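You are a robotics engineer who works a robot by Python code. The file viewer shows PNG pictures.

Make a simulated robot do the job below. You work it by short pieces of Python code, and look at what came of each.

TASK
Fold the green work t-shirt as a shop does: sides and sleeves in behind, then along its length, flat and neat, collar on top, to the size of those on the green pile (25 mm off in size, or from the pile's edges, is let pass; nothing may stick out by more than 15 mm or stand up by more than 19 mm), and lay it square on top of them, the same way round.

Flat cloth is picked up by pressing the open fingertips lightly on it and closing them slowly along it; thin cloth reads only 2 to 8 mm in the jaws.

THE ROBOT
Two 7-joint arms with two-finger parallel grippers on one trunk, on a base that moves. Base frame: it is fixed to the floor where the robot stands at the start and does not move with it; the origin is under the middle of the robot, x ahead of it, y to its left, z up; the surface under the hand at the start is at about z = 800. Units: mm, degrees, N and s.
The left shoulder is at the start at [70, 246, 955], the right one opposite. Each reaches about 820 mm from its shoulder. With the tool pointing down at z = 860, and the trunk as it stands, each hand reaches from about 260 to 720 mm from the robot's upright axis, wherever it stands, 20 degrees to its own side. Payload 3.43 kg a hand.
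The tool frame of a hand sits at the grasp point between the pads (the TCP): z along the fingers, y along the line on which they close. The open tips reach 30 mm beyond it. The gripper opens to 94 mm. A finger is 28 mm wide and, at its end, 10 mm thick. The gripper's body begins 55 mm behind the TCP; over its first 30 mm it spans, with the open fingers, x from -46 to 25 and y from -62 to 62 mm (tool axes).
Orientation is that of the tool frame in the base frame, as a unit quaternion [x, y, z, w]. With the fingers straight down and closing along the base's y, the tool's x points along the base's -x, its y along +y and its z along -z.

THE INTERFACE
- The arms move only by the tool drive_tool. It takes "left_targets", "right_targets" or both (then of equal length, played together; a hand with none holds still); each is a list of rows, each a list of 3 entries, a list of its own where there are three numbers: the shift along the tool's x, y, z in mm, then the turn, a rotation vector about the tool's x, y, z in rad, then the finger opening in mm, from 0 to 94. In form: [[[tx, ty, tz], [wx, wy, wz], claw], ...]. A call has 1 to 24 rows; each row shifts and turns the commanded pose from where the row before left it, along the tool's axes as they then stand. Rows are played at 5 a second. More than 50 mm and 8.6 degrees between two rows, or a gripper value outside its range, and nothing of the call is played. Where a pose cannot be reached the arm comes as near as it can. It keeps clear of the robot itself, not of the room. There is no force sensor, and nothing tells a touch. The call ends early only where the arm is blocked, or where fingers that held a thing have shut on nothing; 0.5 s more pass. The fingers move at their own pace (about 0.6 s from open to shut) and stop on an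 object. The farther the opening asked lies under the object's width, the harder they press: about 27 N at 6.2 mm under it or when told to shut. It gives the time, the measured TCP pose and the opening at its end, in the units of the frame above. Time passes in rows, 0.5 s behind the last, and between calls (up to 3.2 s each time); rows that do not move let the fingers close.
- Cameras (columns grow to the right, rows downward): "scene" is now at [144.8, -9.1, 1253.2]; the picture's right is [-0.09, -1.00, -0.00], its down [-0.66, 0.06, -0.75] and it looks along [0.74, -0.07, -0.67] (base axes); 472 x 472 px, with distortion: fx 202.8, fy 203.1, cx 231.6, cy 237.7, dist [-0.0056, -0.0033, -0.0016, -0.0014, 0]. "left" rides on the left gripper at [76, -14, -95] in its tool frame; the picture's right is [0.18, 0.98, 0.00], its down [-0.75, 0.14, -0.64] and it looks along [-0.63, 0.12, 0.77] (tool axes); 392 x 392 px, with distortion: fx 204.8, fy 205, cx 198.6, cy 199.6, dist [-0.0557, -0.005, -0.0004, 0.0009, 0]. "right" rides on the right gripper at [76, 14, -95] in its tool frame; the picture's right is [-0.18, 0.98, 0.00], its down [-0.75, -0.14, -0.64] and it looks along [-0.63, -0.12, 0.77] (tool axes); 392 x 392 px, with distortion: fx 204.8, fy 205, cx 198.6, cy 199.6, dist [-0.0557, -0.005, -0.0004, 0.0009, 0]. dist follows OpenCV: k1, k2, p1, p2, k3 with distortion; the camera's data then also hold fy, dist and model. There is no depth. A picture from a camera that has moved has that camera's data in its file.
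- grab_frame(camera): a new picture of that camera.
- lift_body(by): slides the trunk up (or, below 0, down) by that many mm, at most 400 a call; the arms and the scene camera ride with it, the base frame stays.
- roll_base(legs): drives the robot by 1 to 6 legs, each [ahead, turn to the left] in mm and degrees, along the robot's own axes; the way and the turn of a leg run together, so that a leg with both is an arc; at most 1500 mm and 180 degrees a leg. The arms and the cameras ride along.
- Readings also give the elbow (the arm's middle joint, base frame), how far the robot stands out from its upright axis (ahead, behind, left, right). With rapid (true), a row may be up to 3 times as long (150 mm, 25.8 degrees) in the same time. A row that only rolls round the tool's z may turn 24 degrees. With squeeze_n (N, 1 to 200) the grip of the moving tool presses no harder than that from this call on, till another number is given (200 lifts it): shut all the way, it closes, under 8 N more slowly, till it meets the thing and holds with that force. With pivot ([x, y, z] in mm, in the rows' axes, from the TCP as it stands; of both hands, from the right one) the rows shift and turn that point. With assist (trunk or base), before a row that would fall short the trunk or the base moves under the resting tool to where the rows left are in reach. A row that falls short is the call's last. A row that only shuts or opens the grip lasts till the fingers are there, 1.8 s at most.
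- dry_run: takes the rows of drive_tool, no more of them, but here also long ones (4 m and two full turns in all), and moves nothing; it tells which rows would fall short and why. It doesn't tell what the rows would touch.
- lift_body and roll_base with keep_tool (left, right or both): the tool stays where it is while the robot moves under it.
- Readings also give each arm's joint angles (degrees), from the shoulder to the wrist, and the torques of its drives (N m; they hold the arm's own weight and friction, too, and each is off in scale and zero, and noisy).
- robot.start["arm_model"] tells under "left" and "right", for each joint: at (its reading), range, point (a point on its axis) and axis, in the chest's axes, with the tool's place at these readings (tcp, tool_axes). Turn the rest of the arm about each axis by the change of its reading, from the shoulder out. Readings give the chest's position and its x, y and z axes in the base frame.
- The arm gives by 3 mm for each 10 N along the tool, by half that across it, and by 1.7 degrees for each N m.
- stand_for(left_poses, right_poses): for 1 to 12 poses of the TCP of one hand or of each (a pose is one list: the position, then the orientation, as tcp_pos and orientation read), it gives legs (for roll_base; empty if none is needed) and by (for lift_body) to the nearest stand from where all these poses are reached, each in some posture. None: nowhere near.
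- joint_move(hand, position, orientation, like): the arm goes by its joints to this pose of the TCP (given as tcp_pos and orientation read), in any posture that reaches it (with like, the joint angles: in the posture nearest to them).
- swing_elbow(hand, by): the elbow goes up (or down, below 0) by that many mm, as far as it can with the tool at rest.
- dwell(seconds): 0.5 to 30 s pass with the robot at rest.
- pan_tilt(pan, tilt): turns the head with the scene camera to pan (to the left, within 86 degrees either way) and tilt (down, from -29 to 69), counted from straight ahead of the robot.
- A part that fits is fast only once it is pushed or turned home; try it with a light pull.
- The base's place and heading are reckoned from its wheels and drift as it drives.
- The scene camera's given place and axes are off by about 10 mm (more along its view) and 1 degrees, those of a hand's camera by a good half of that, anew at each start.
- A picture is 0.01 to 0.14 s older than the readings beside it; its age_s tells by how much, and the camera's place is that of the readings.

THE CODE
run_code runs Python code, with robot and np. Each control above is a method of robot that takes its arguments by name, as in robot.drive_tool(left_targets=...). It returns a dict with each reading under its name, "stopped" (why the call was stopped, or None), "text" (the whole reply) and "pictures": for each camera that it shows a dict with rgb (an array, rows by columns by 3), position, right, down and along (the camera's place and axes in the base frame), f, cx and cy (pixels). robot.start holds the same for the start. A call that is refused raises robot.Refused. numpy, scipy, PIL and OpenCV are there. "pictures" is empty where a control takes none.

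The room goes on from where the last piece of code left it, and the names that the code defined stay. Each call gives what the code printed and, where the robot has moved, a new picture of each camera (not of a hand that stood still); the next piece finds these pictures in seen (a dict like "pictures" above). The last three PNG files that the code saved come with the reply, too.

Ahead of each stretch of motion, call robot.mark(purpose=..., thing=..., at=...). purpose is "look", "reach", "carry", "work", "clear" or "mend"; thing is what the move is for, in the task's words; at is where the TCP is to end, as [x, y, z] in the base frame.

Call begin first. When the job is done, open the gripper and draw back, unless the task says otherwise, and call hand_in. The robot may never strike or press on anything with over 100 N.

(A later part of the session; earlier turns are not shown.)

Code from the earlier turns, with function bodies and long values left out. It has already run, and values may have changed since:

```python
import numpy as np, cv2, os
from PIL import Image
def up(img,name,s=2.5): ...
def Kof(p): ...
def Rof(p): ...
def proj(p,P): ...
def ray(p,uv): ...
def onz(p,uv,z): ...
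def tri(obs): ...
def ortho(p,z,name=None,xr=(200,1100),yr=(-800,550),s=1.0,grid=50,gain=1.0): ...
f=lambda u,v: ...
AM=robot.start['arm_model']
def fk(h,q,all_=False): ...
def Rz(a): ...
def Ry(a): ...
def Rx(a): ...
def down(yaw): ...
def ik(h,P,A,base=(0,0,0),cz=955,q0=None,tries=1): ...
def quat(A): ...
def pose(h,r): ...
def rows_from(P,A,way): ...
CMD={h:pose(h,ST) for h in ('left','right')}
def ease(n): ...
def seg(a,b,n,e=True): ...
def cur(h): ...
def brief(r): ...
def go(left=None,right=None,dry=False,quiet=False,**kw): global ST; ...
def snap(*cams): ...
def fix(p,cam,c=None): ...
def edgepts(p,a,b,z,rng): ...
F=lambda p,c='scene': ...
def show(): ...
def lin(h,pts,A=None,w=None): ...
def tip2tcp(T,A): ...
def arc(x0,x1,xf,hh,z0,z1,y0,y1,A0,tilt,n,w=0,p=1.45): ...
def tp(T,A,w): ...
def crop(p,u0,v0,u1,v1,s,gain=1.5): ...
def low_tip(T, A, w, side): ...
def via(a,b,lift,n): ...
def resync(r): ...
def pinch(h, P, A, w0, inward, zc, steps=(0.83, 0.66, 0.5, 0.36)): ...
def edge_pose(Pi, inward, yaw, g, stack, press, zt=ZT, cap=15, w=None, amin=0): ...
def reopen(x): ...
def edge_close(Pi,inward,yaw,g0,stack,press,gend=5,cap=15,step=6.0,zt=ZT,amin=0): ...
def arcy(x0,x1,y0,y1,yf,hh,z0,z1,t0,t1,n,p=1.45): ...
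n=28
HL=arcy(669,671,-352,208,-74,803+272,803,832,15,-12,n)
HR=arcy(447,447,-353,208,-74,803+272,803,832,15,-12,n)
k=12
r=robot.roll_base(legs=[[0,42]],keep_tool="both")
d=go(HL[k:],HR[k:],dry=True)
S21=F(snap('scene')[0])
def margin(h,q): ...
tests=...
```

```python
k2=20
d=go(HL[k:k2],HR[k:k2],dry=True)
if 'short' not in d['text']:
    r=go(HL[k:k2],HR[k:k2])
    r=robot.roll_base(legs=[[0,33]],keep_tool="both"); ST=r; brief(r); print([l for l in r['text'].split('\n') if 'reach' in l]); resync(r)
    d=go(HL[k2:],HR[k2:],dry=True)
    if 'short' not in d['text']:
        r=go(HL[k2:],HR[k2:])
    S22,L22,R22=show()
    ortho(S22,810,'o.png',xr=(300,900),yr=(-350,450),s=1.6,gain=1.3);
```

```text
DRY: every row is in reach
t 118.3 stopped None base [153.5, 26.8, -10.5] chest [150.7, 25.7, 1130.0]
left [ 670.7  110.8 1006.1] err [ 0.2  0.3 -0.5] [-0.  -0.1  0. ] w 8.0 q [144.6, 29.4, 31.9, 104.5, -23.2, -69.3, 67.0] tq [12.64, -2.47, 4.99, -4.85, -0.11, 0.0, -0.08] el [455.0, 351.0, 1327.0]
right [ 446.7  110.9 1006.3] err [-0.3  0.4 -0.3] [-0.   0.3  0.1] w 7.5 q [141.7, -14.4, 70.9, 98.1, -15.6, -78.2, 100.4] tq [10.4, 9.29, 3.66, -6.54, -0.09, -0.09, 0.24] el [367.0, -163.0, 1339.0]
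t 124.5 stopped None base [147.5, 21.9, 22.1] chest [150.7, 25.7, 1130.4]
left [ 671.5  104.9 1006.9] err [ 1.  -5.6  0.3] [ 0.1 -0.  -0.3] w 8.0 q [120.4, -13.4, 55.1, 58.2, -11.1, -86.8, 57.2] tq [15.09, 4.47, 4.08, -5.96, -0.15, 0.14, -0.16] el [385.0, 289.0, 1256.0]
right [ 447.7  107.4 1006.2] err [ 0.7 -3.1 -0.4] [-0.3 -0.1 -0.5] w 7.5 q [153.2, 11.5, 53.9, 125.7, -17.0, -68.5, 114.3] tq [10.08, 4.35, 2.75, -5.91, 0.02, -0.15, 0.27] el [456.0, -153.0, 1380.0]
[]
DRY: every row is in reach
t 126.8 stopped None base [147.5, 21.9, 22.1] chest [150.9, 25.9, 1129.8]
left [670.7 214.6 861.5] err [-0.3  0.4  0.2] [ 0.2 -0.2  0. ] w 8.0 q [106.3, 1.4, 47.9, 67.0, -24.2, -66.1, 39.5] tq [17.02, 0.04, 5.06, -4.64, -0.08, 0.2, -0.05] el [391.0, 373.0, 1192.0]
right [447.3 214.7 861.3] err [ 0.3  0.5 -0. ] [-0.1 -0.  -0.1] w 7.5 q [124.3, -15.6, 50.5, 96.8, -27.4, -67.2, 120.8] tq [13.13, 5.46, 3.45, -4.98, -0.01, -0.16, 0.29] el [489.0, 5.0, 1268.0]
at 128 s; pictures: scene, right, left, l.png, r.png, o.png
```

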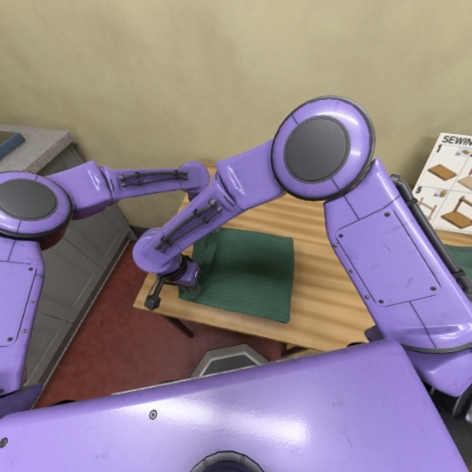

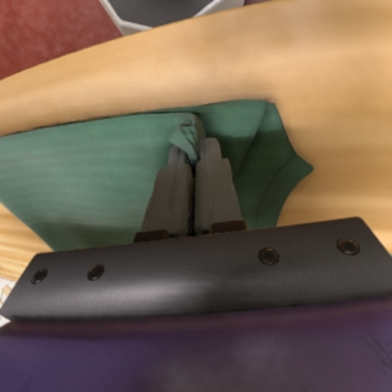

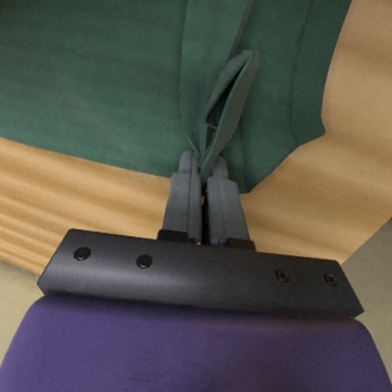

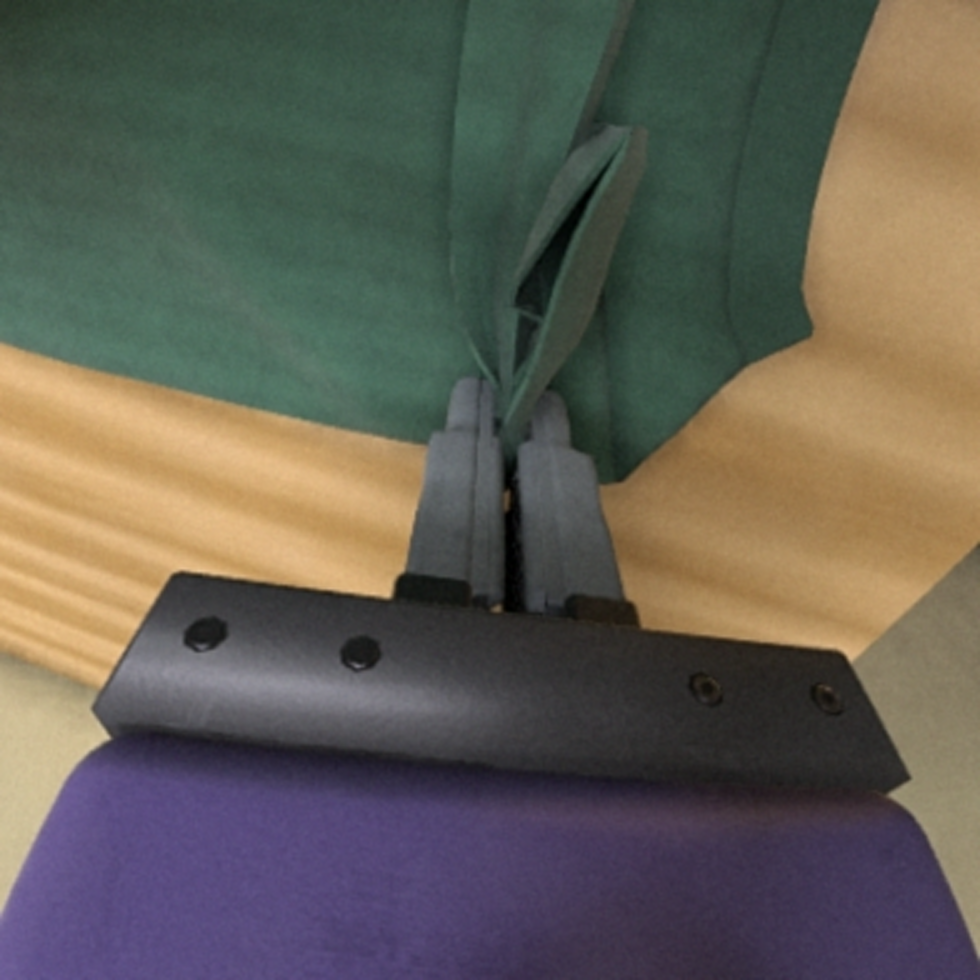

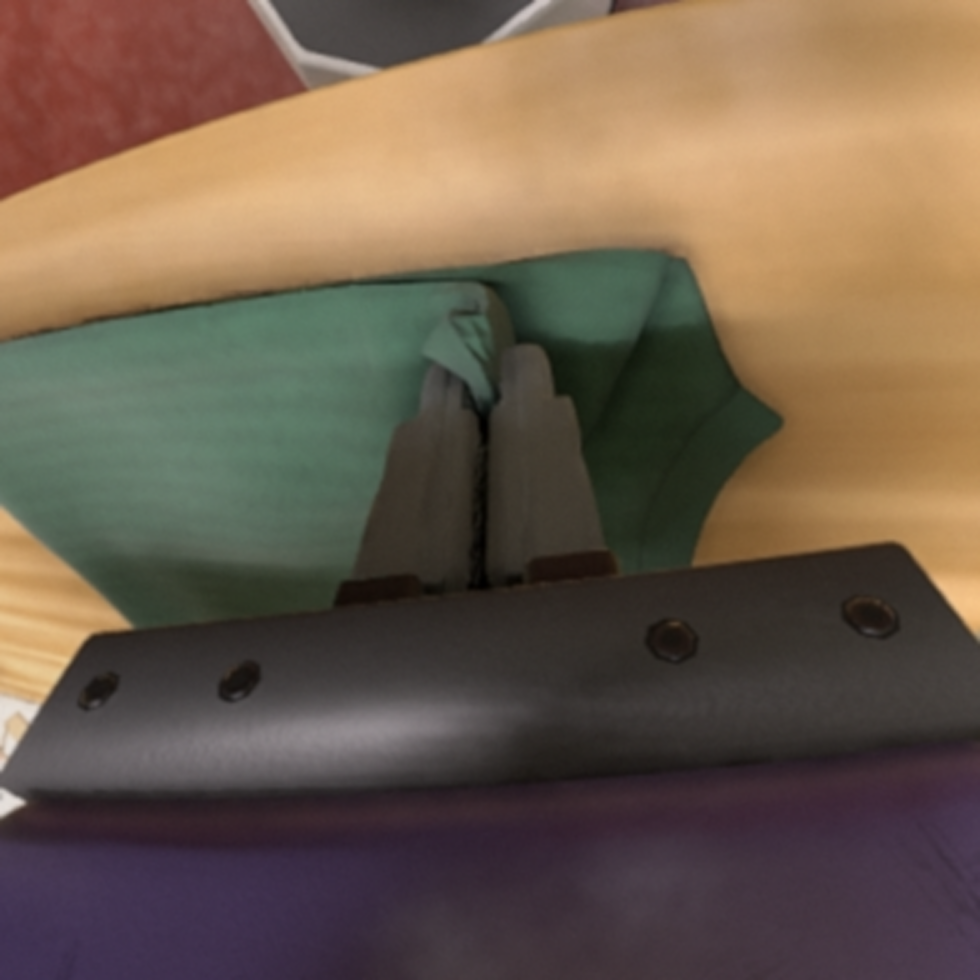

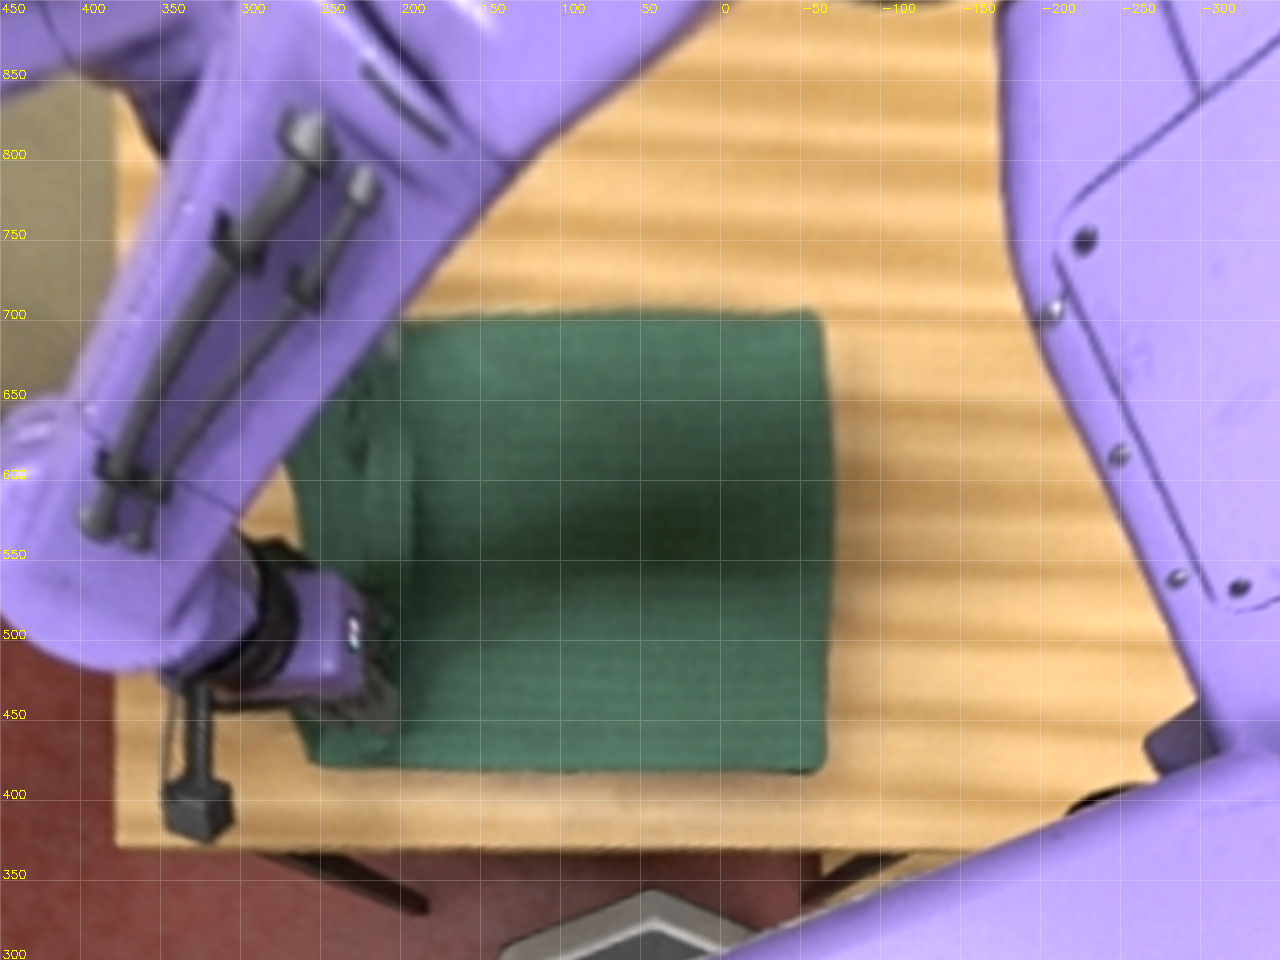

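```python
robot.mark(purpose="work",thing="smooth the hem of the green work t-shirt",at=[671,268,885])
def rel(x):
    B=down(0)
    w=[tp((x,208,831),Rx(-8)@B,28),tp((x,207,829),Rx(-3)@B,54),tp((x,206,822),B,66),tp((x,214,820),B,62),tp((x,225,820),B,58),tp((x,236,819.5),B,54),tp((x,247,819),B,50),tp((x,258,818.5),B,46),tp((x,269,818),B,42),tp((x,278,819),B,40),tp((x,281,832),B,48),tp((x,272,850),B,62),tp((x,258,858),B,70)]
    return w
wl,wr=rel(671),rel(447)
d=go(wl,wr,dry=True)
if 'short' not in d['text']:
    r=go(wl,wr)
    S23,L23,R23=show()
    a=ortho(L23,808,None,xr=(540,760),yr=(130,330),s=3.5,grid=20,gain=1.5)
    b=ortho(R23,808,None,xr=(380,600),yr=(130,330),s=3.5,grid=20,gain=1.4)
    Image.fromarray(np.hstack([a,b])).save('o.png')
```

```text
DRY: every row is in reach
t 130.9 stopped None base [147.5, 21.9, 22.1] chest [150.6, 26.2, 1130.5]
left [670.5 258.4 887.9] err [-0.5  0.4 -0.1] [0.3 0.  0.1] w 70.2 q [112.7, -0.3, 43.1, 68.2, -26.3, -72.0, 44.7] tq [17.24, 1.44, 4.7, -5.05, 0.02, 0.01, -0.01] el [386.0, 364.0, 1222.0]
right [446.3 258.6 887.5] err [-0.7  0.6 -0.5] [-0.1  0.1  0. ] w 70.0 q [123.7, -11.4, 55.7, 97.0, -36.5, -60.3, 122.5] tq [13.89, 5.75, 3.94, -5.06, 0.08, -0.13, 0.27] el [501.0, -10.0, 1272.1]
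at 131 s; pictures: scene, right, left, l.png, r.png, o.png
```

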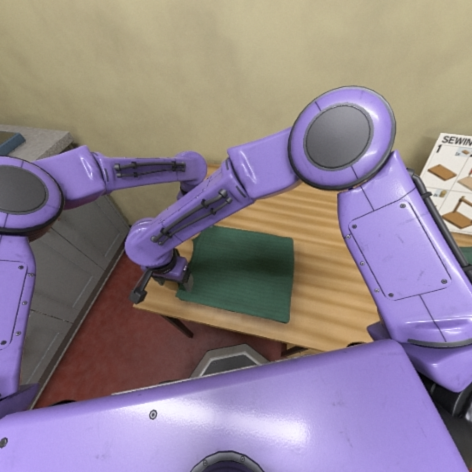

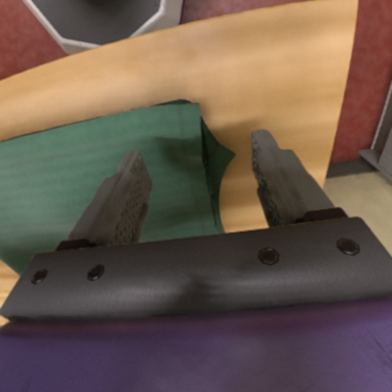

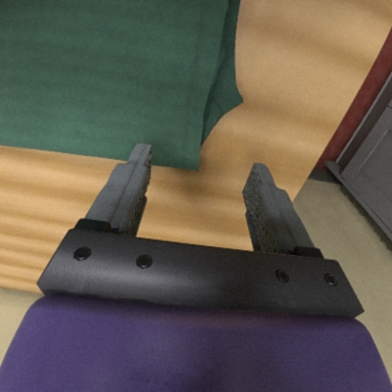

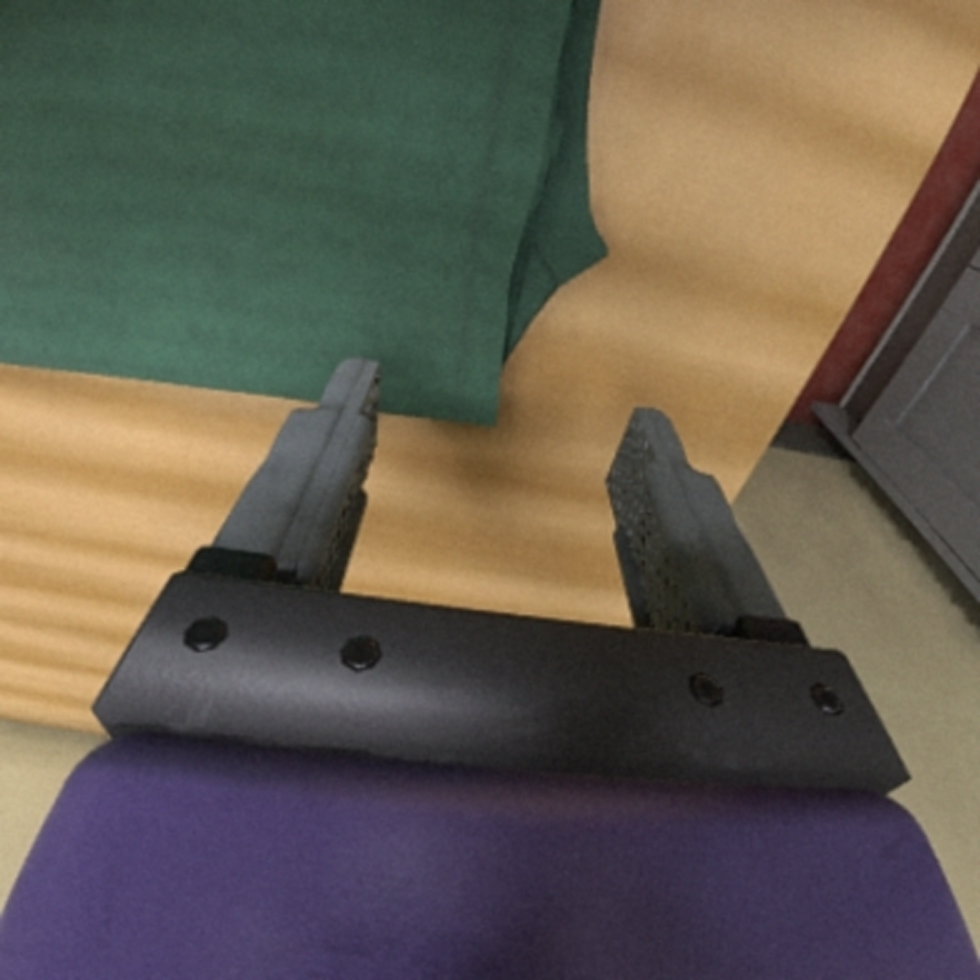

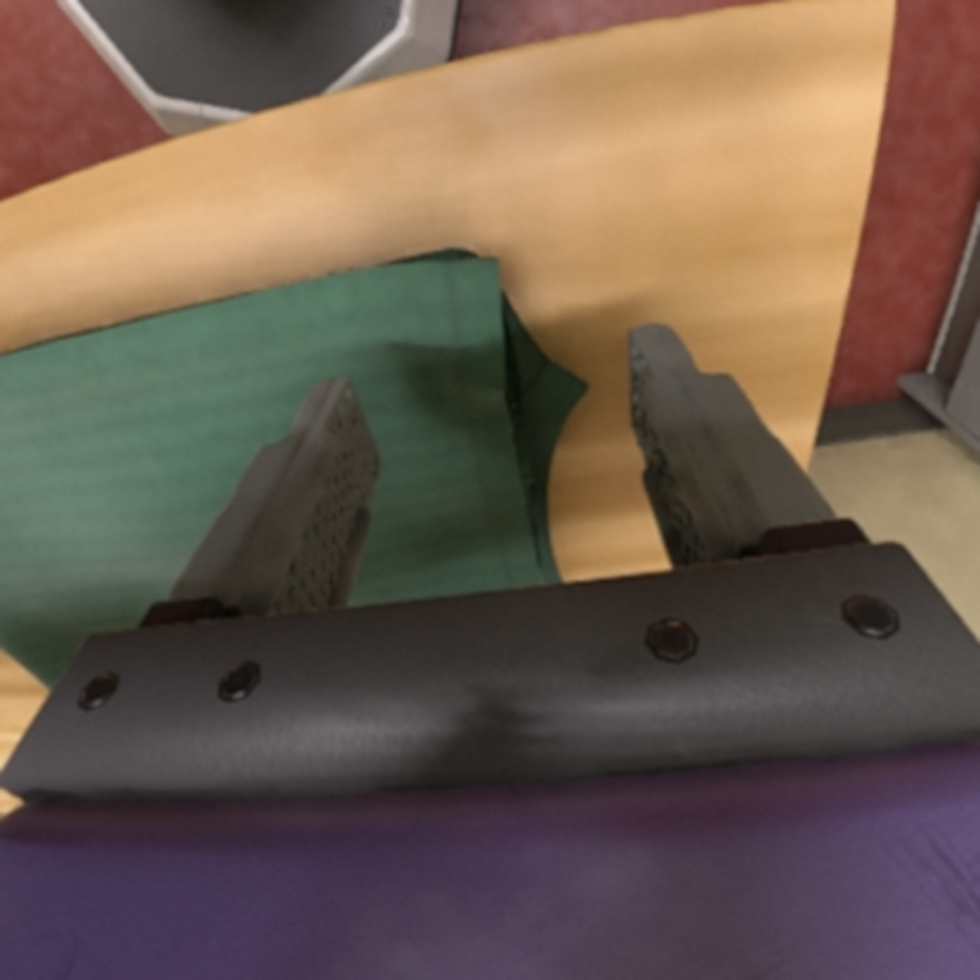

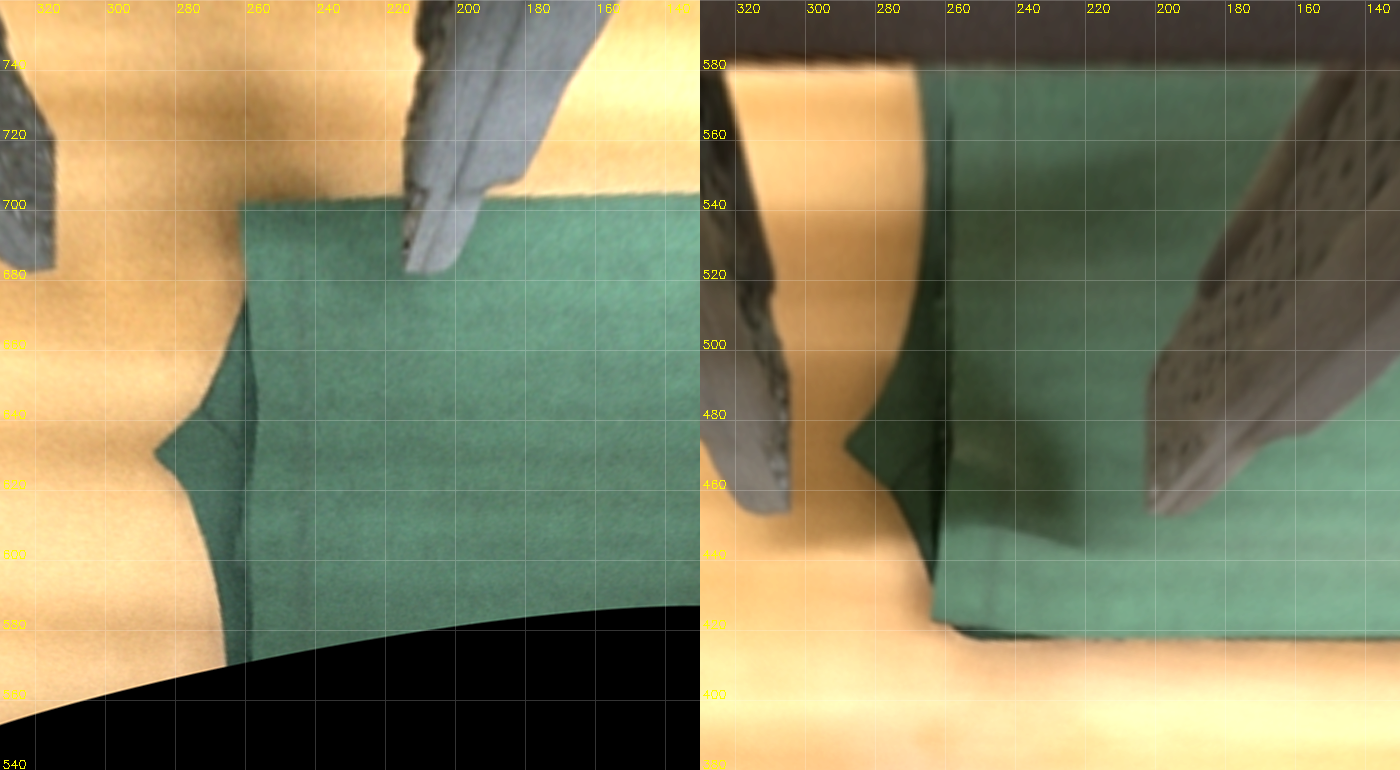

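```python
base0=(150.6,25.8,22.1)
def pair(mid,ang,tilt,half=117.5,w=0):
    # fingertips of both hands: mid point, direction from right to left hand (deg), tilt about that line
    u=np.array([np.cos(np.radians(ang)),np.sin(np.radians(ang)),0]); A=Rz(ang)@Rx(tilt)@down(0); mid=np.array(mid,float)
    return tp(mid+u*half,A,w),tp(mid-u*half,A,w)
print('lift')
ql=np.array(r['left_joint angles']);qr=np.array(r['right_joint angles'])
for mid,ang in (((558,210,810),0),((558,170,950),0),((555,140,1080),0),((545,140,1140),30),((530,155,1150),60),((520,170,1150),90),((520,176,1150),112)):
    a,b=pair(mid,ang,0)
    x=ik('left',a[0],a[1],base0,1130,q0=ql); y=ik('right',b[0],b[1],base0,1130,q0=qr); ql,qr=x[1],y[1]
    print(mid,ang,'L',x[0],x[1],x[2],'R',y[0],y[1],y[2])
print('lay')
for mid,t in (((500,-600,1150),0),((430,-600,1120),0),((520,-600,1020),0),((620,-600,930),-8),((698,-600,850),-15),((790,-600,845),14)):
    a,b=pair(mid,90,t)
    x=ik('left',a[0],a[1],(105,-600,0),1130,q0=ql); y=ik('right',b[0],b[1],(105,-600,0),1130,q0=qr); ql,qr=x[1],y[1]
    print(mid,t,a[1][:,2].round(2),'L',x[0],x[1],x[2],'R',y[0],y[1],y[2])
```

```text
lift
(558, 210, 810) 0 L 0.0 [106.  -8.  42.  62. -28. -69.  47.] [ 404.  330. 1187.] R 0.0 [124. -10.  50. 107. -46. -48. 125.] [ 507.  -16. 1270.]
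(558, 170, 950) 0 L 0.0 [120.  -9.  50.  62. -16. -85.  54.] [ 384.  313. 1254.] R 0.0 [140.   8.  60. 118. -30. -65. 123.] [ 497. -113. 1342.]
(555, 140, 1080) 0 L 0.0 [ 128.  -13.   56.   49.   -1. -107.   62.] [ 368.  281. 1286.] R 0.0 [152.  19.  68. 116.  -9. -87. 123.] [ 467. -186. 1374.]
(545, 140, 1140) 30 L 0.0 [ 139.   -6.   50.   57.    9. -110.   87.] [ 331.  308. 1332.] R 0.0 [ 152.   33.   75.  119.   -2. -105.  102.] [ 478. -253. 1354.]
(530, 155, 1150) 60 L 0.0 [ 153.    4.   40.   77.   12. -101.  107.] [ 263.  337. 1379.] R 0.0 [ 145.   41.   81.  119.   -3. -116.   77.] [ 502. -278. 1322.]
(520, 170, 1150) 90 L 0.0 [169.   7.  30.  96.  16. -94. 127.] [ 189.  332. 1409.] R 0.0 [ 134.   43.   87.  114.   -6. -125.   50.] [ 531. -273. 1290.]
(520, 176, 1150) 112 L 0.0 [169.  22.  40. 105.   5. -97. 162.] [ 159.  391. 1397.] R 0.0 [ 125.   40.   92.  105.   -8. -133.   29.] [ 552. -253. 1268.]
lay
(500, -600, 1150) 0 [ 0.  0. -1.] L 0.0 [169.  23.  40. 106.   5. -97. 163.] [ 249. -260. 1395.] R 0.0 [ 125.   40.   92.  106.   -8. -133.   30.] [  371. -1011.  1268.]
(430, -600, 1120) 0 [ 0.  0. -1.] L 14.6 [169.  33.  48. 121.  -0. -94. 171.] [ 243. -214. 1376.] R 0.0 [ 125.   46.   94.  122.   -9. -126.   35.] [  354. -1035.  1260.]
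(520, -600, 1020) 0 [ 0.  0. -1.] L 0.0 [152.  27.  42. 116. -20. -78. 166.] [ 318. -241. 1357.] R 0.0 [ 106.   44.   92.  116.  -34. -119.   23.] [  395. -1026.  1195.]
(620, -600, 930) -8 [ 0.14 -0.   -0.99] L 0.0 [136.  20.  38. 104. -39. -61. 161.] [ 386. -273. 1314.] R 0.0 [  92.   39.   91.  104.  -61. -107.    8.] [  418. -1006.  1138.]
(698, -600, 850) -15 [ 0.26 -0.   -0.97] L 0.0 [121.  13.  35.  89. -52. -48. 159.] [ 432. -306. 1257.] R 0.0 [ 83.  33.  89.  89. -82. -91.  -4.] [ 432. -978. 1096.]
(790, -600, 845) 14 [-0.24  0.   -0.97] L 41.8 [  89.   -8.   28.   11.    6. -103.  135.] [ 459. -408. 1100.] R 41.7 [  84.   -5.   95.   11.  -58. -109.  -39.] [ 459. -792. 1100.]
at 131 s; pictures: none, as the robot has not moved
```

```python
robot.mark(purpose="reach",thing="shoulders of the folded green work t-shirt",at=[676,241,835])
P0=CMD['left'][0]
wl=[(P0,down(-180*(i+1)/8),74) for i in range(8)]
wr=[cur('right')[:2]+(70,) for i in range(8)]
GL,GR=72,76
eL=lambda press:edge_pose((676,202),(0,-1,0),-180,GL,11.5,press)
eR=lambda press:edge_pose((442,203),(0,-1,0),0,GR,11.5,press)
wl+=seg(wl[-1],eL(-7),5)+[eL(-2),eL(1.2)]; wr+=seg(wr[-1],eR(-7),5)+[eR(-2),eR(1.2)]
d=go(wl,wr,dry=True)
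if 'short' not in d['text']:
    r=go(wl,wr)
    S24,L24,R24=show()
```

```text
DRY: every row is in reach
t 134.3 stopped None base [147.5, 21.9, 22.1] chest [150.4, 26.0, 1130.0]
left [675.8 242.2 836.3] err [-0.2  0.2  1.7] [ 0.2 -0.1 -0.2] w 71.2 q [86.6, 10.2, 76.1, 63.3, -54.5, -84.9, -126.8] tq [16.97, -2.39, 6.59, -0.72, -0.09, 0.27, 0.02] el [382.0, 410.0, 1106.0]
right [441.9 245.3 836.2] err [-0.1  0.5  1.6] [ 0.2 -0.1  0. ] w 76.8 q [114.1, -15.0, 53.8, 91.7, -39.1, -68.0, 127.0] tq [12.45, 4.55, 3.96, -3.89, -0.13, 0.14, 0.16] el [509.0, 11.0, 1226.0]
at 134 s; pictures: scene, right, left, s.png, l.png, r.png
```

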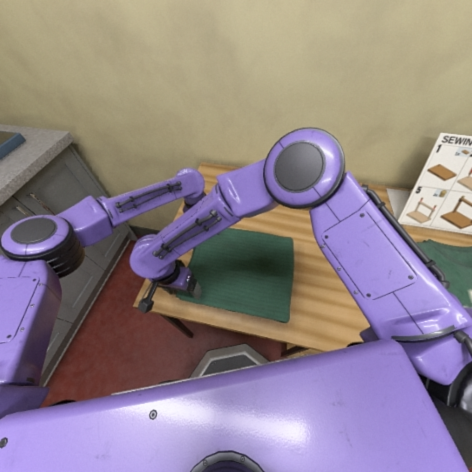

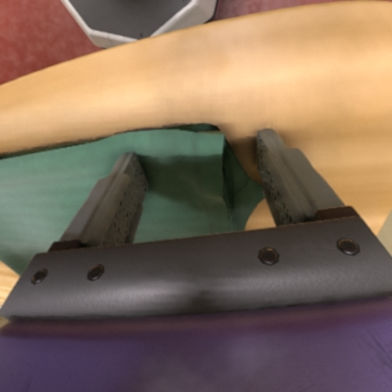

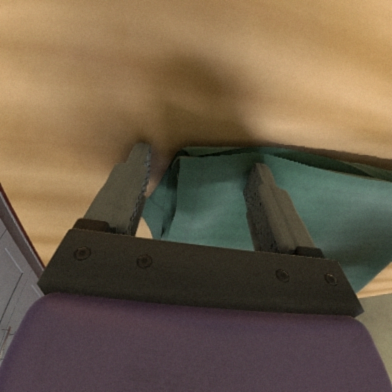

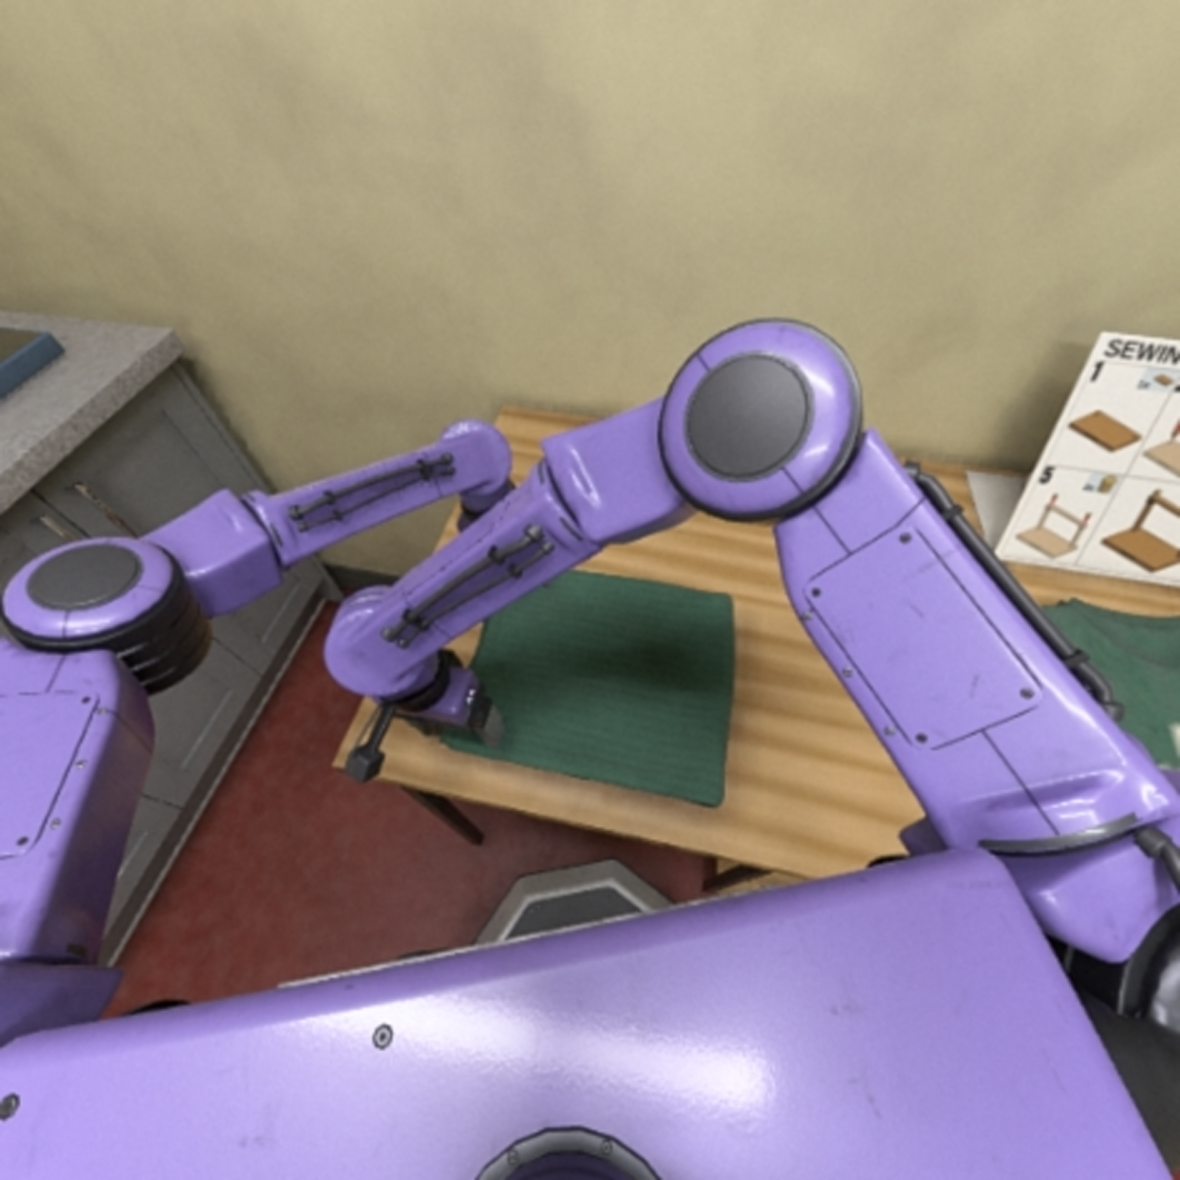

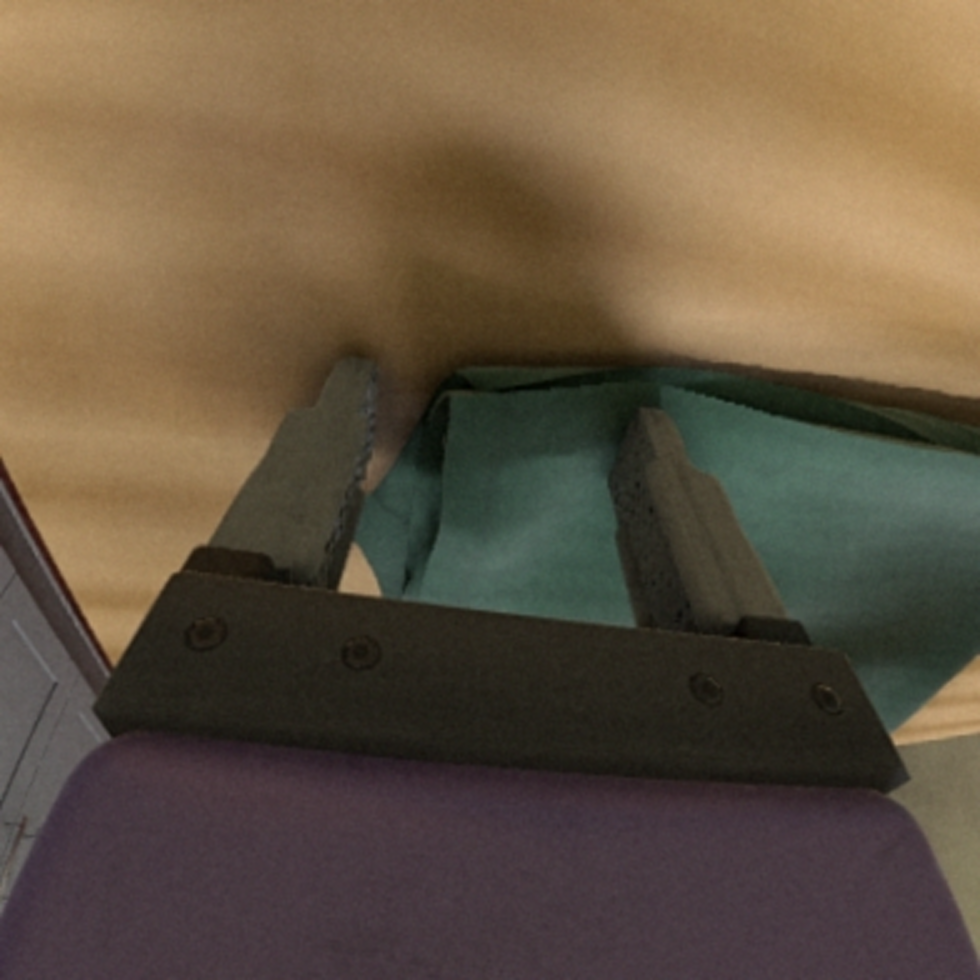

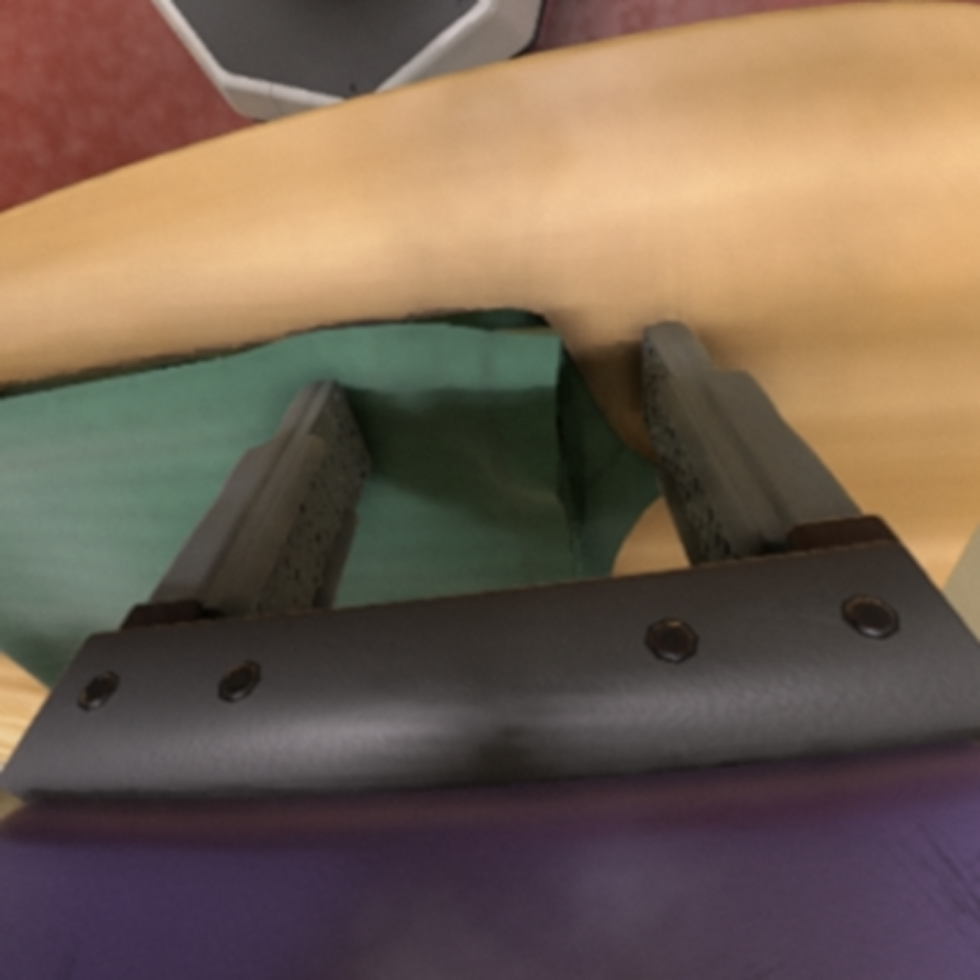

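```python
def eclose(Pi,yaw,g0):
    out=[edge_pose(Pi,(0,-1,0),yaw,g,11.5,1.0,cap=19) for g in np.linspace(g0,23,11)[1:]]
    out+=[edge_pose(Pi,(0,-1,0),yaw,g,11.5,1.0,cap=19,w=w) for g,w in ((19,17),(17,0),(16.5,0),(16.3,0),(16.1,0))]
    return out
wl,wr=eclose((676,202),-180,GL),eclose((442,203),0,GR)
d=go(wl,wr,dry=True)
if 'short' not in d['text']:
    robot.mark(purpose="work",thing="pinch all layers at the shoulders of the folded green work t-shirt",at=wl[-1][0].round().tolist())
    r=go(wl,wr)
    S25,L25,R25=show()
```

```text
DRY: every row is in reach
t 137.9 stopped None base [147.6, 21.9, 22.1] chest [149.0, 25.8, 1131.4]
left [674.9 219.6 836.3] err [-1.1  0.2  4.1] [-0.  -0.2  0. ] w 10.2 q [82.1, 11.8, 81.8, 62.4, -51.4, -81.7, -132.4] tq [13.72, -2.78, 5.28, 0.48, -0.06, 0.18, 0.0] el [377.0, 416.0, 1087.0]
right [441.  220.9 835.9] err [-1.   0.5  3.7] [-0.2 -0.3  0.2] w 10.2 q [109.6, -15.9, 54.7, 87.6, -32.9, -84.4, 131.5] tq [10.82, 2.44, 3.07, -2.01, 0.13, 0.38, 0.32] el [512.0, 17.0, 1207.0]
at 138 s; pictures: scene, right, left, s.png, l.png, r.png
```

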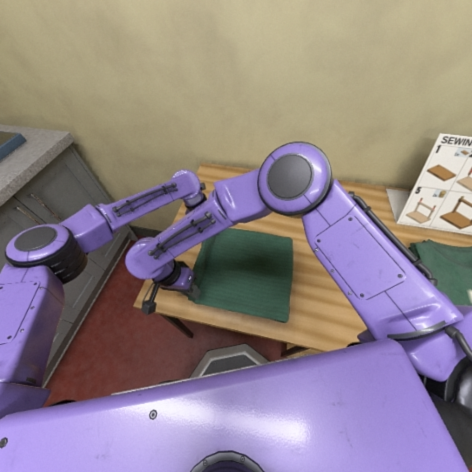

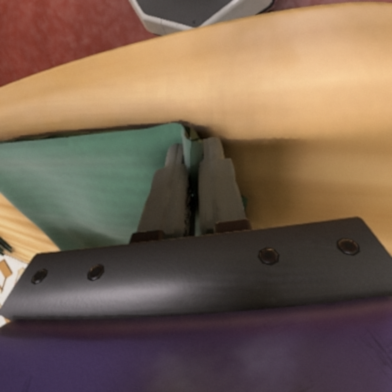

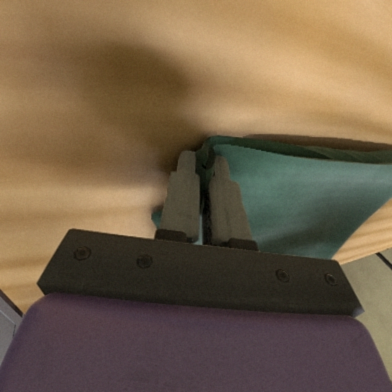

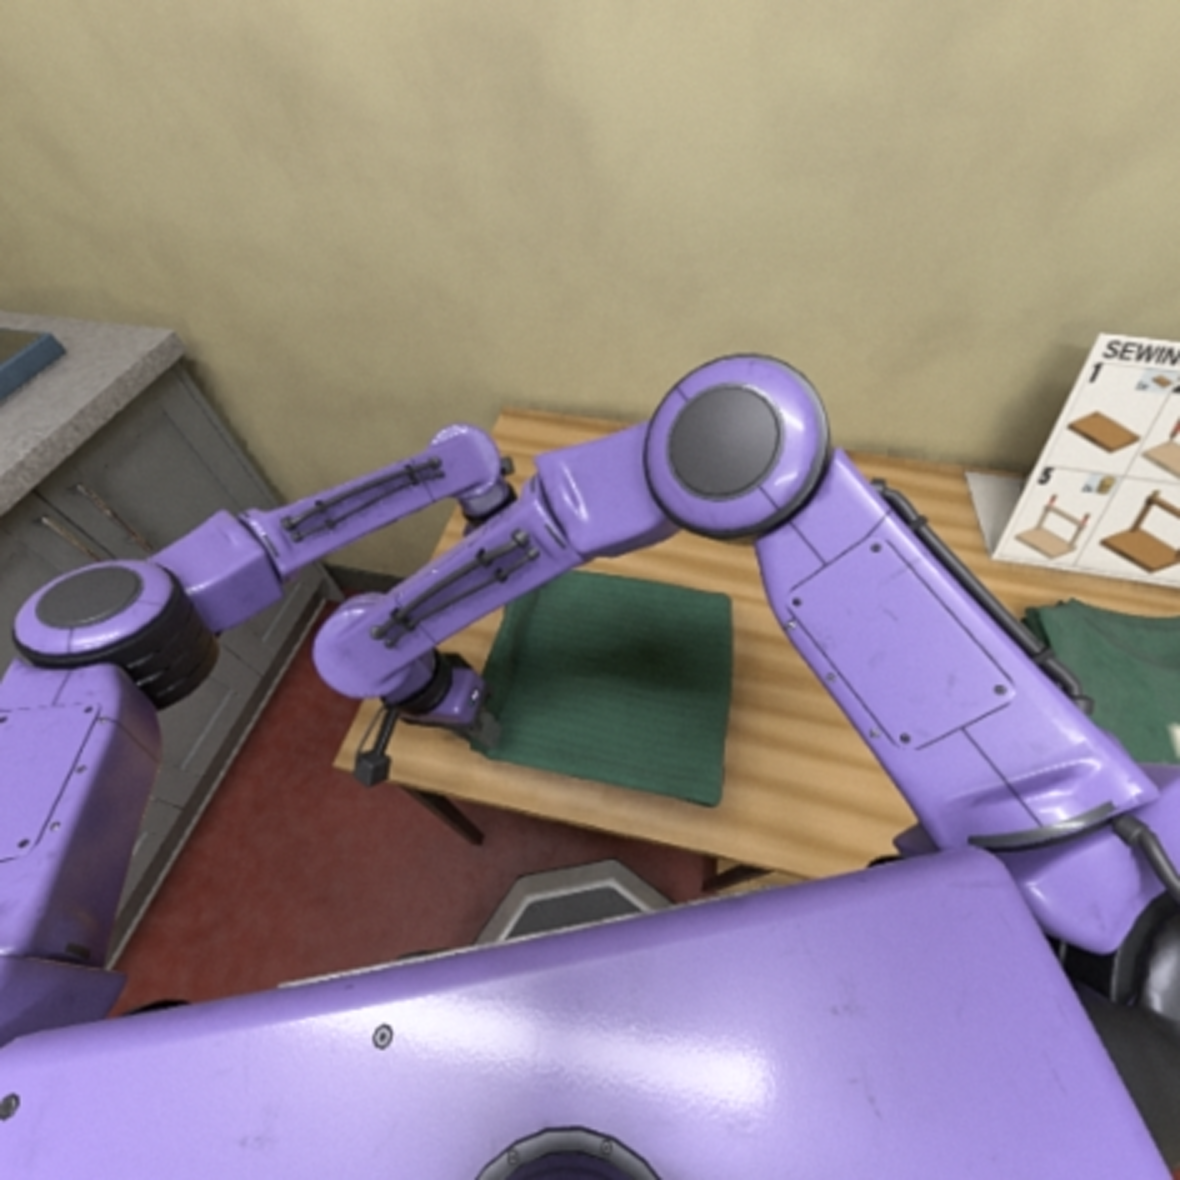

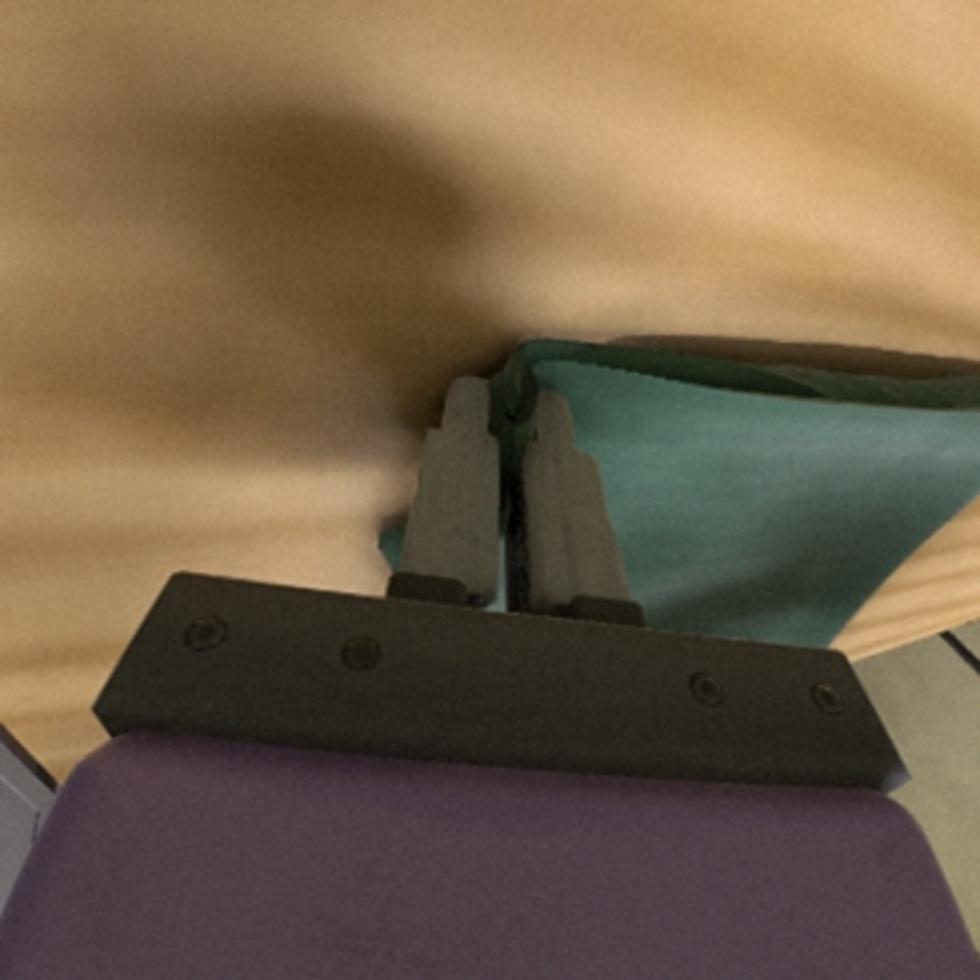

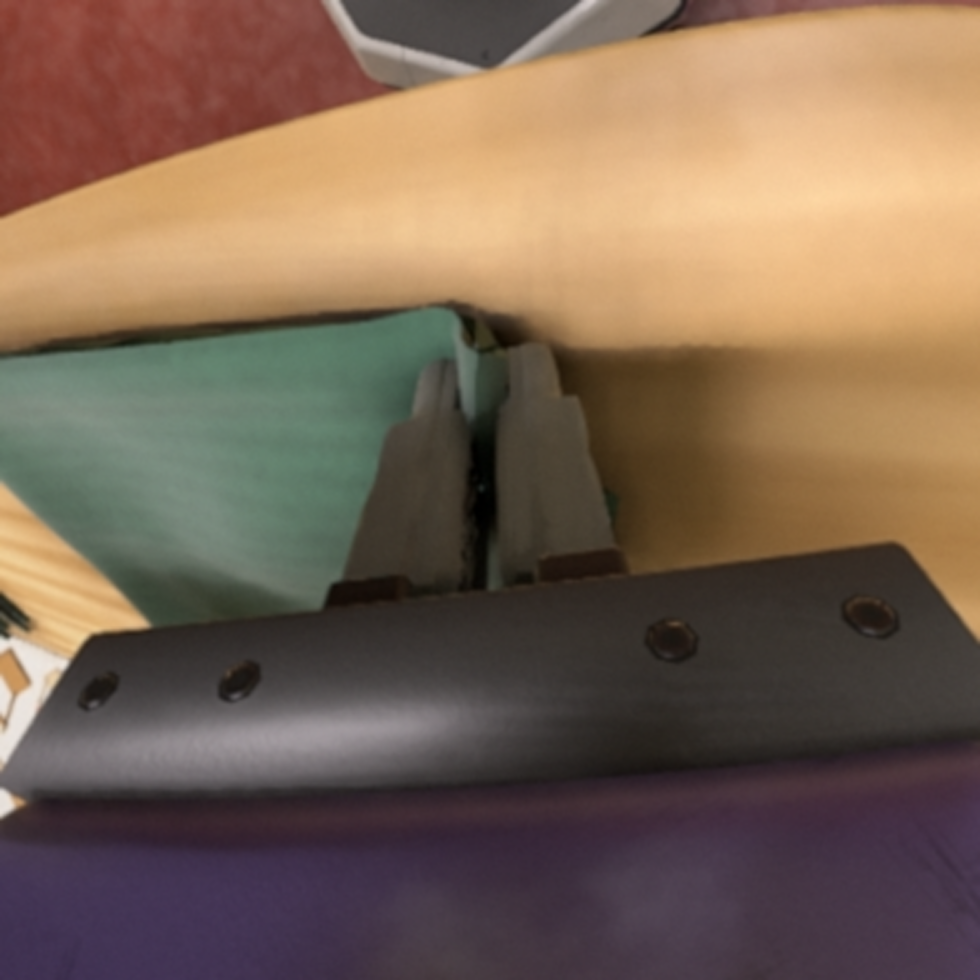

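```python
def pair(mid,ang,tilt,half=117.0,w=0):
    u=np.array([np.cos(np.radians(ang)),np.sin(np.radians(ang)),0]); A=Rz(ang)@Rx(tilt); mid=np.array(mid,float)
    return tp(mid+u*half,A@down(-180),w),tp(mid-u*half,A@down(0),w)
def spline(keys,n):
    from scipy.interpolate import PchipInterpolator
    K=np.array(keys,float); d=np.r_[0,np.cumsum(np.linalg.norm(np.diff(K[:,:3],axis=0),axis=1)+2.5*np.abs(np.diff(K[:,3]))+1.0*np.abs(np.diff(K[:,4])))]
    Q=PchipInterpolator(d,K)(ease(n)*d[-1]); W=[pair(q[:3],q[3],q[4]) for q in Q]
    return [w[0] for w in W],[w[1] for w in W]
wl,wr=spline([(559,210,805,0,-19),(559,205,830,0,-18),(559,192,875,0,-15),(559,178,920,0,-11)],8)
d=go(wl,wr,dry=True)
if 'short' not in d['text']:
    robot.mark(purpose="carry",thing="folded green work t-shirt",at=wl[-1][0].round().tolist())
    r=go(wl,wr)
    S26,L26,R26=show()
```

```text
DRY: every row is in reach
t 139.9 stopped None base [147.5, 21.9, 22.1] chest [150.6, 25.7, 1129.7]
left [675.6 183.6 949.3] err [-0.4 -0.1 -0.1] [-0.1  0.   0.1] w 9.5 q [96.2, 6.9, 81.7, 66.1, -43.7, -94.6, -116.3] tq [18.25, -0.72, 7.48, -1.3, -0.16, 0.15, -0.03] el [389.0, 395.0, 1157.0]
right [442.  183.3 949.6] err [ 0.  -0.4  0.2] [ 0.1 -0.1  0.1] w 10.0 q [125.9, 1.5, 64.4, 107.7, -30.2, -83.5, 133.4] tq [13.44, 4.84, 5.33, -4.88, 0.2, -0.17, 0.19] el [526.0, -67.0, 1289.0]
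at 141 s; pictures: scene, right, left, s.png, l.png, r.png
```

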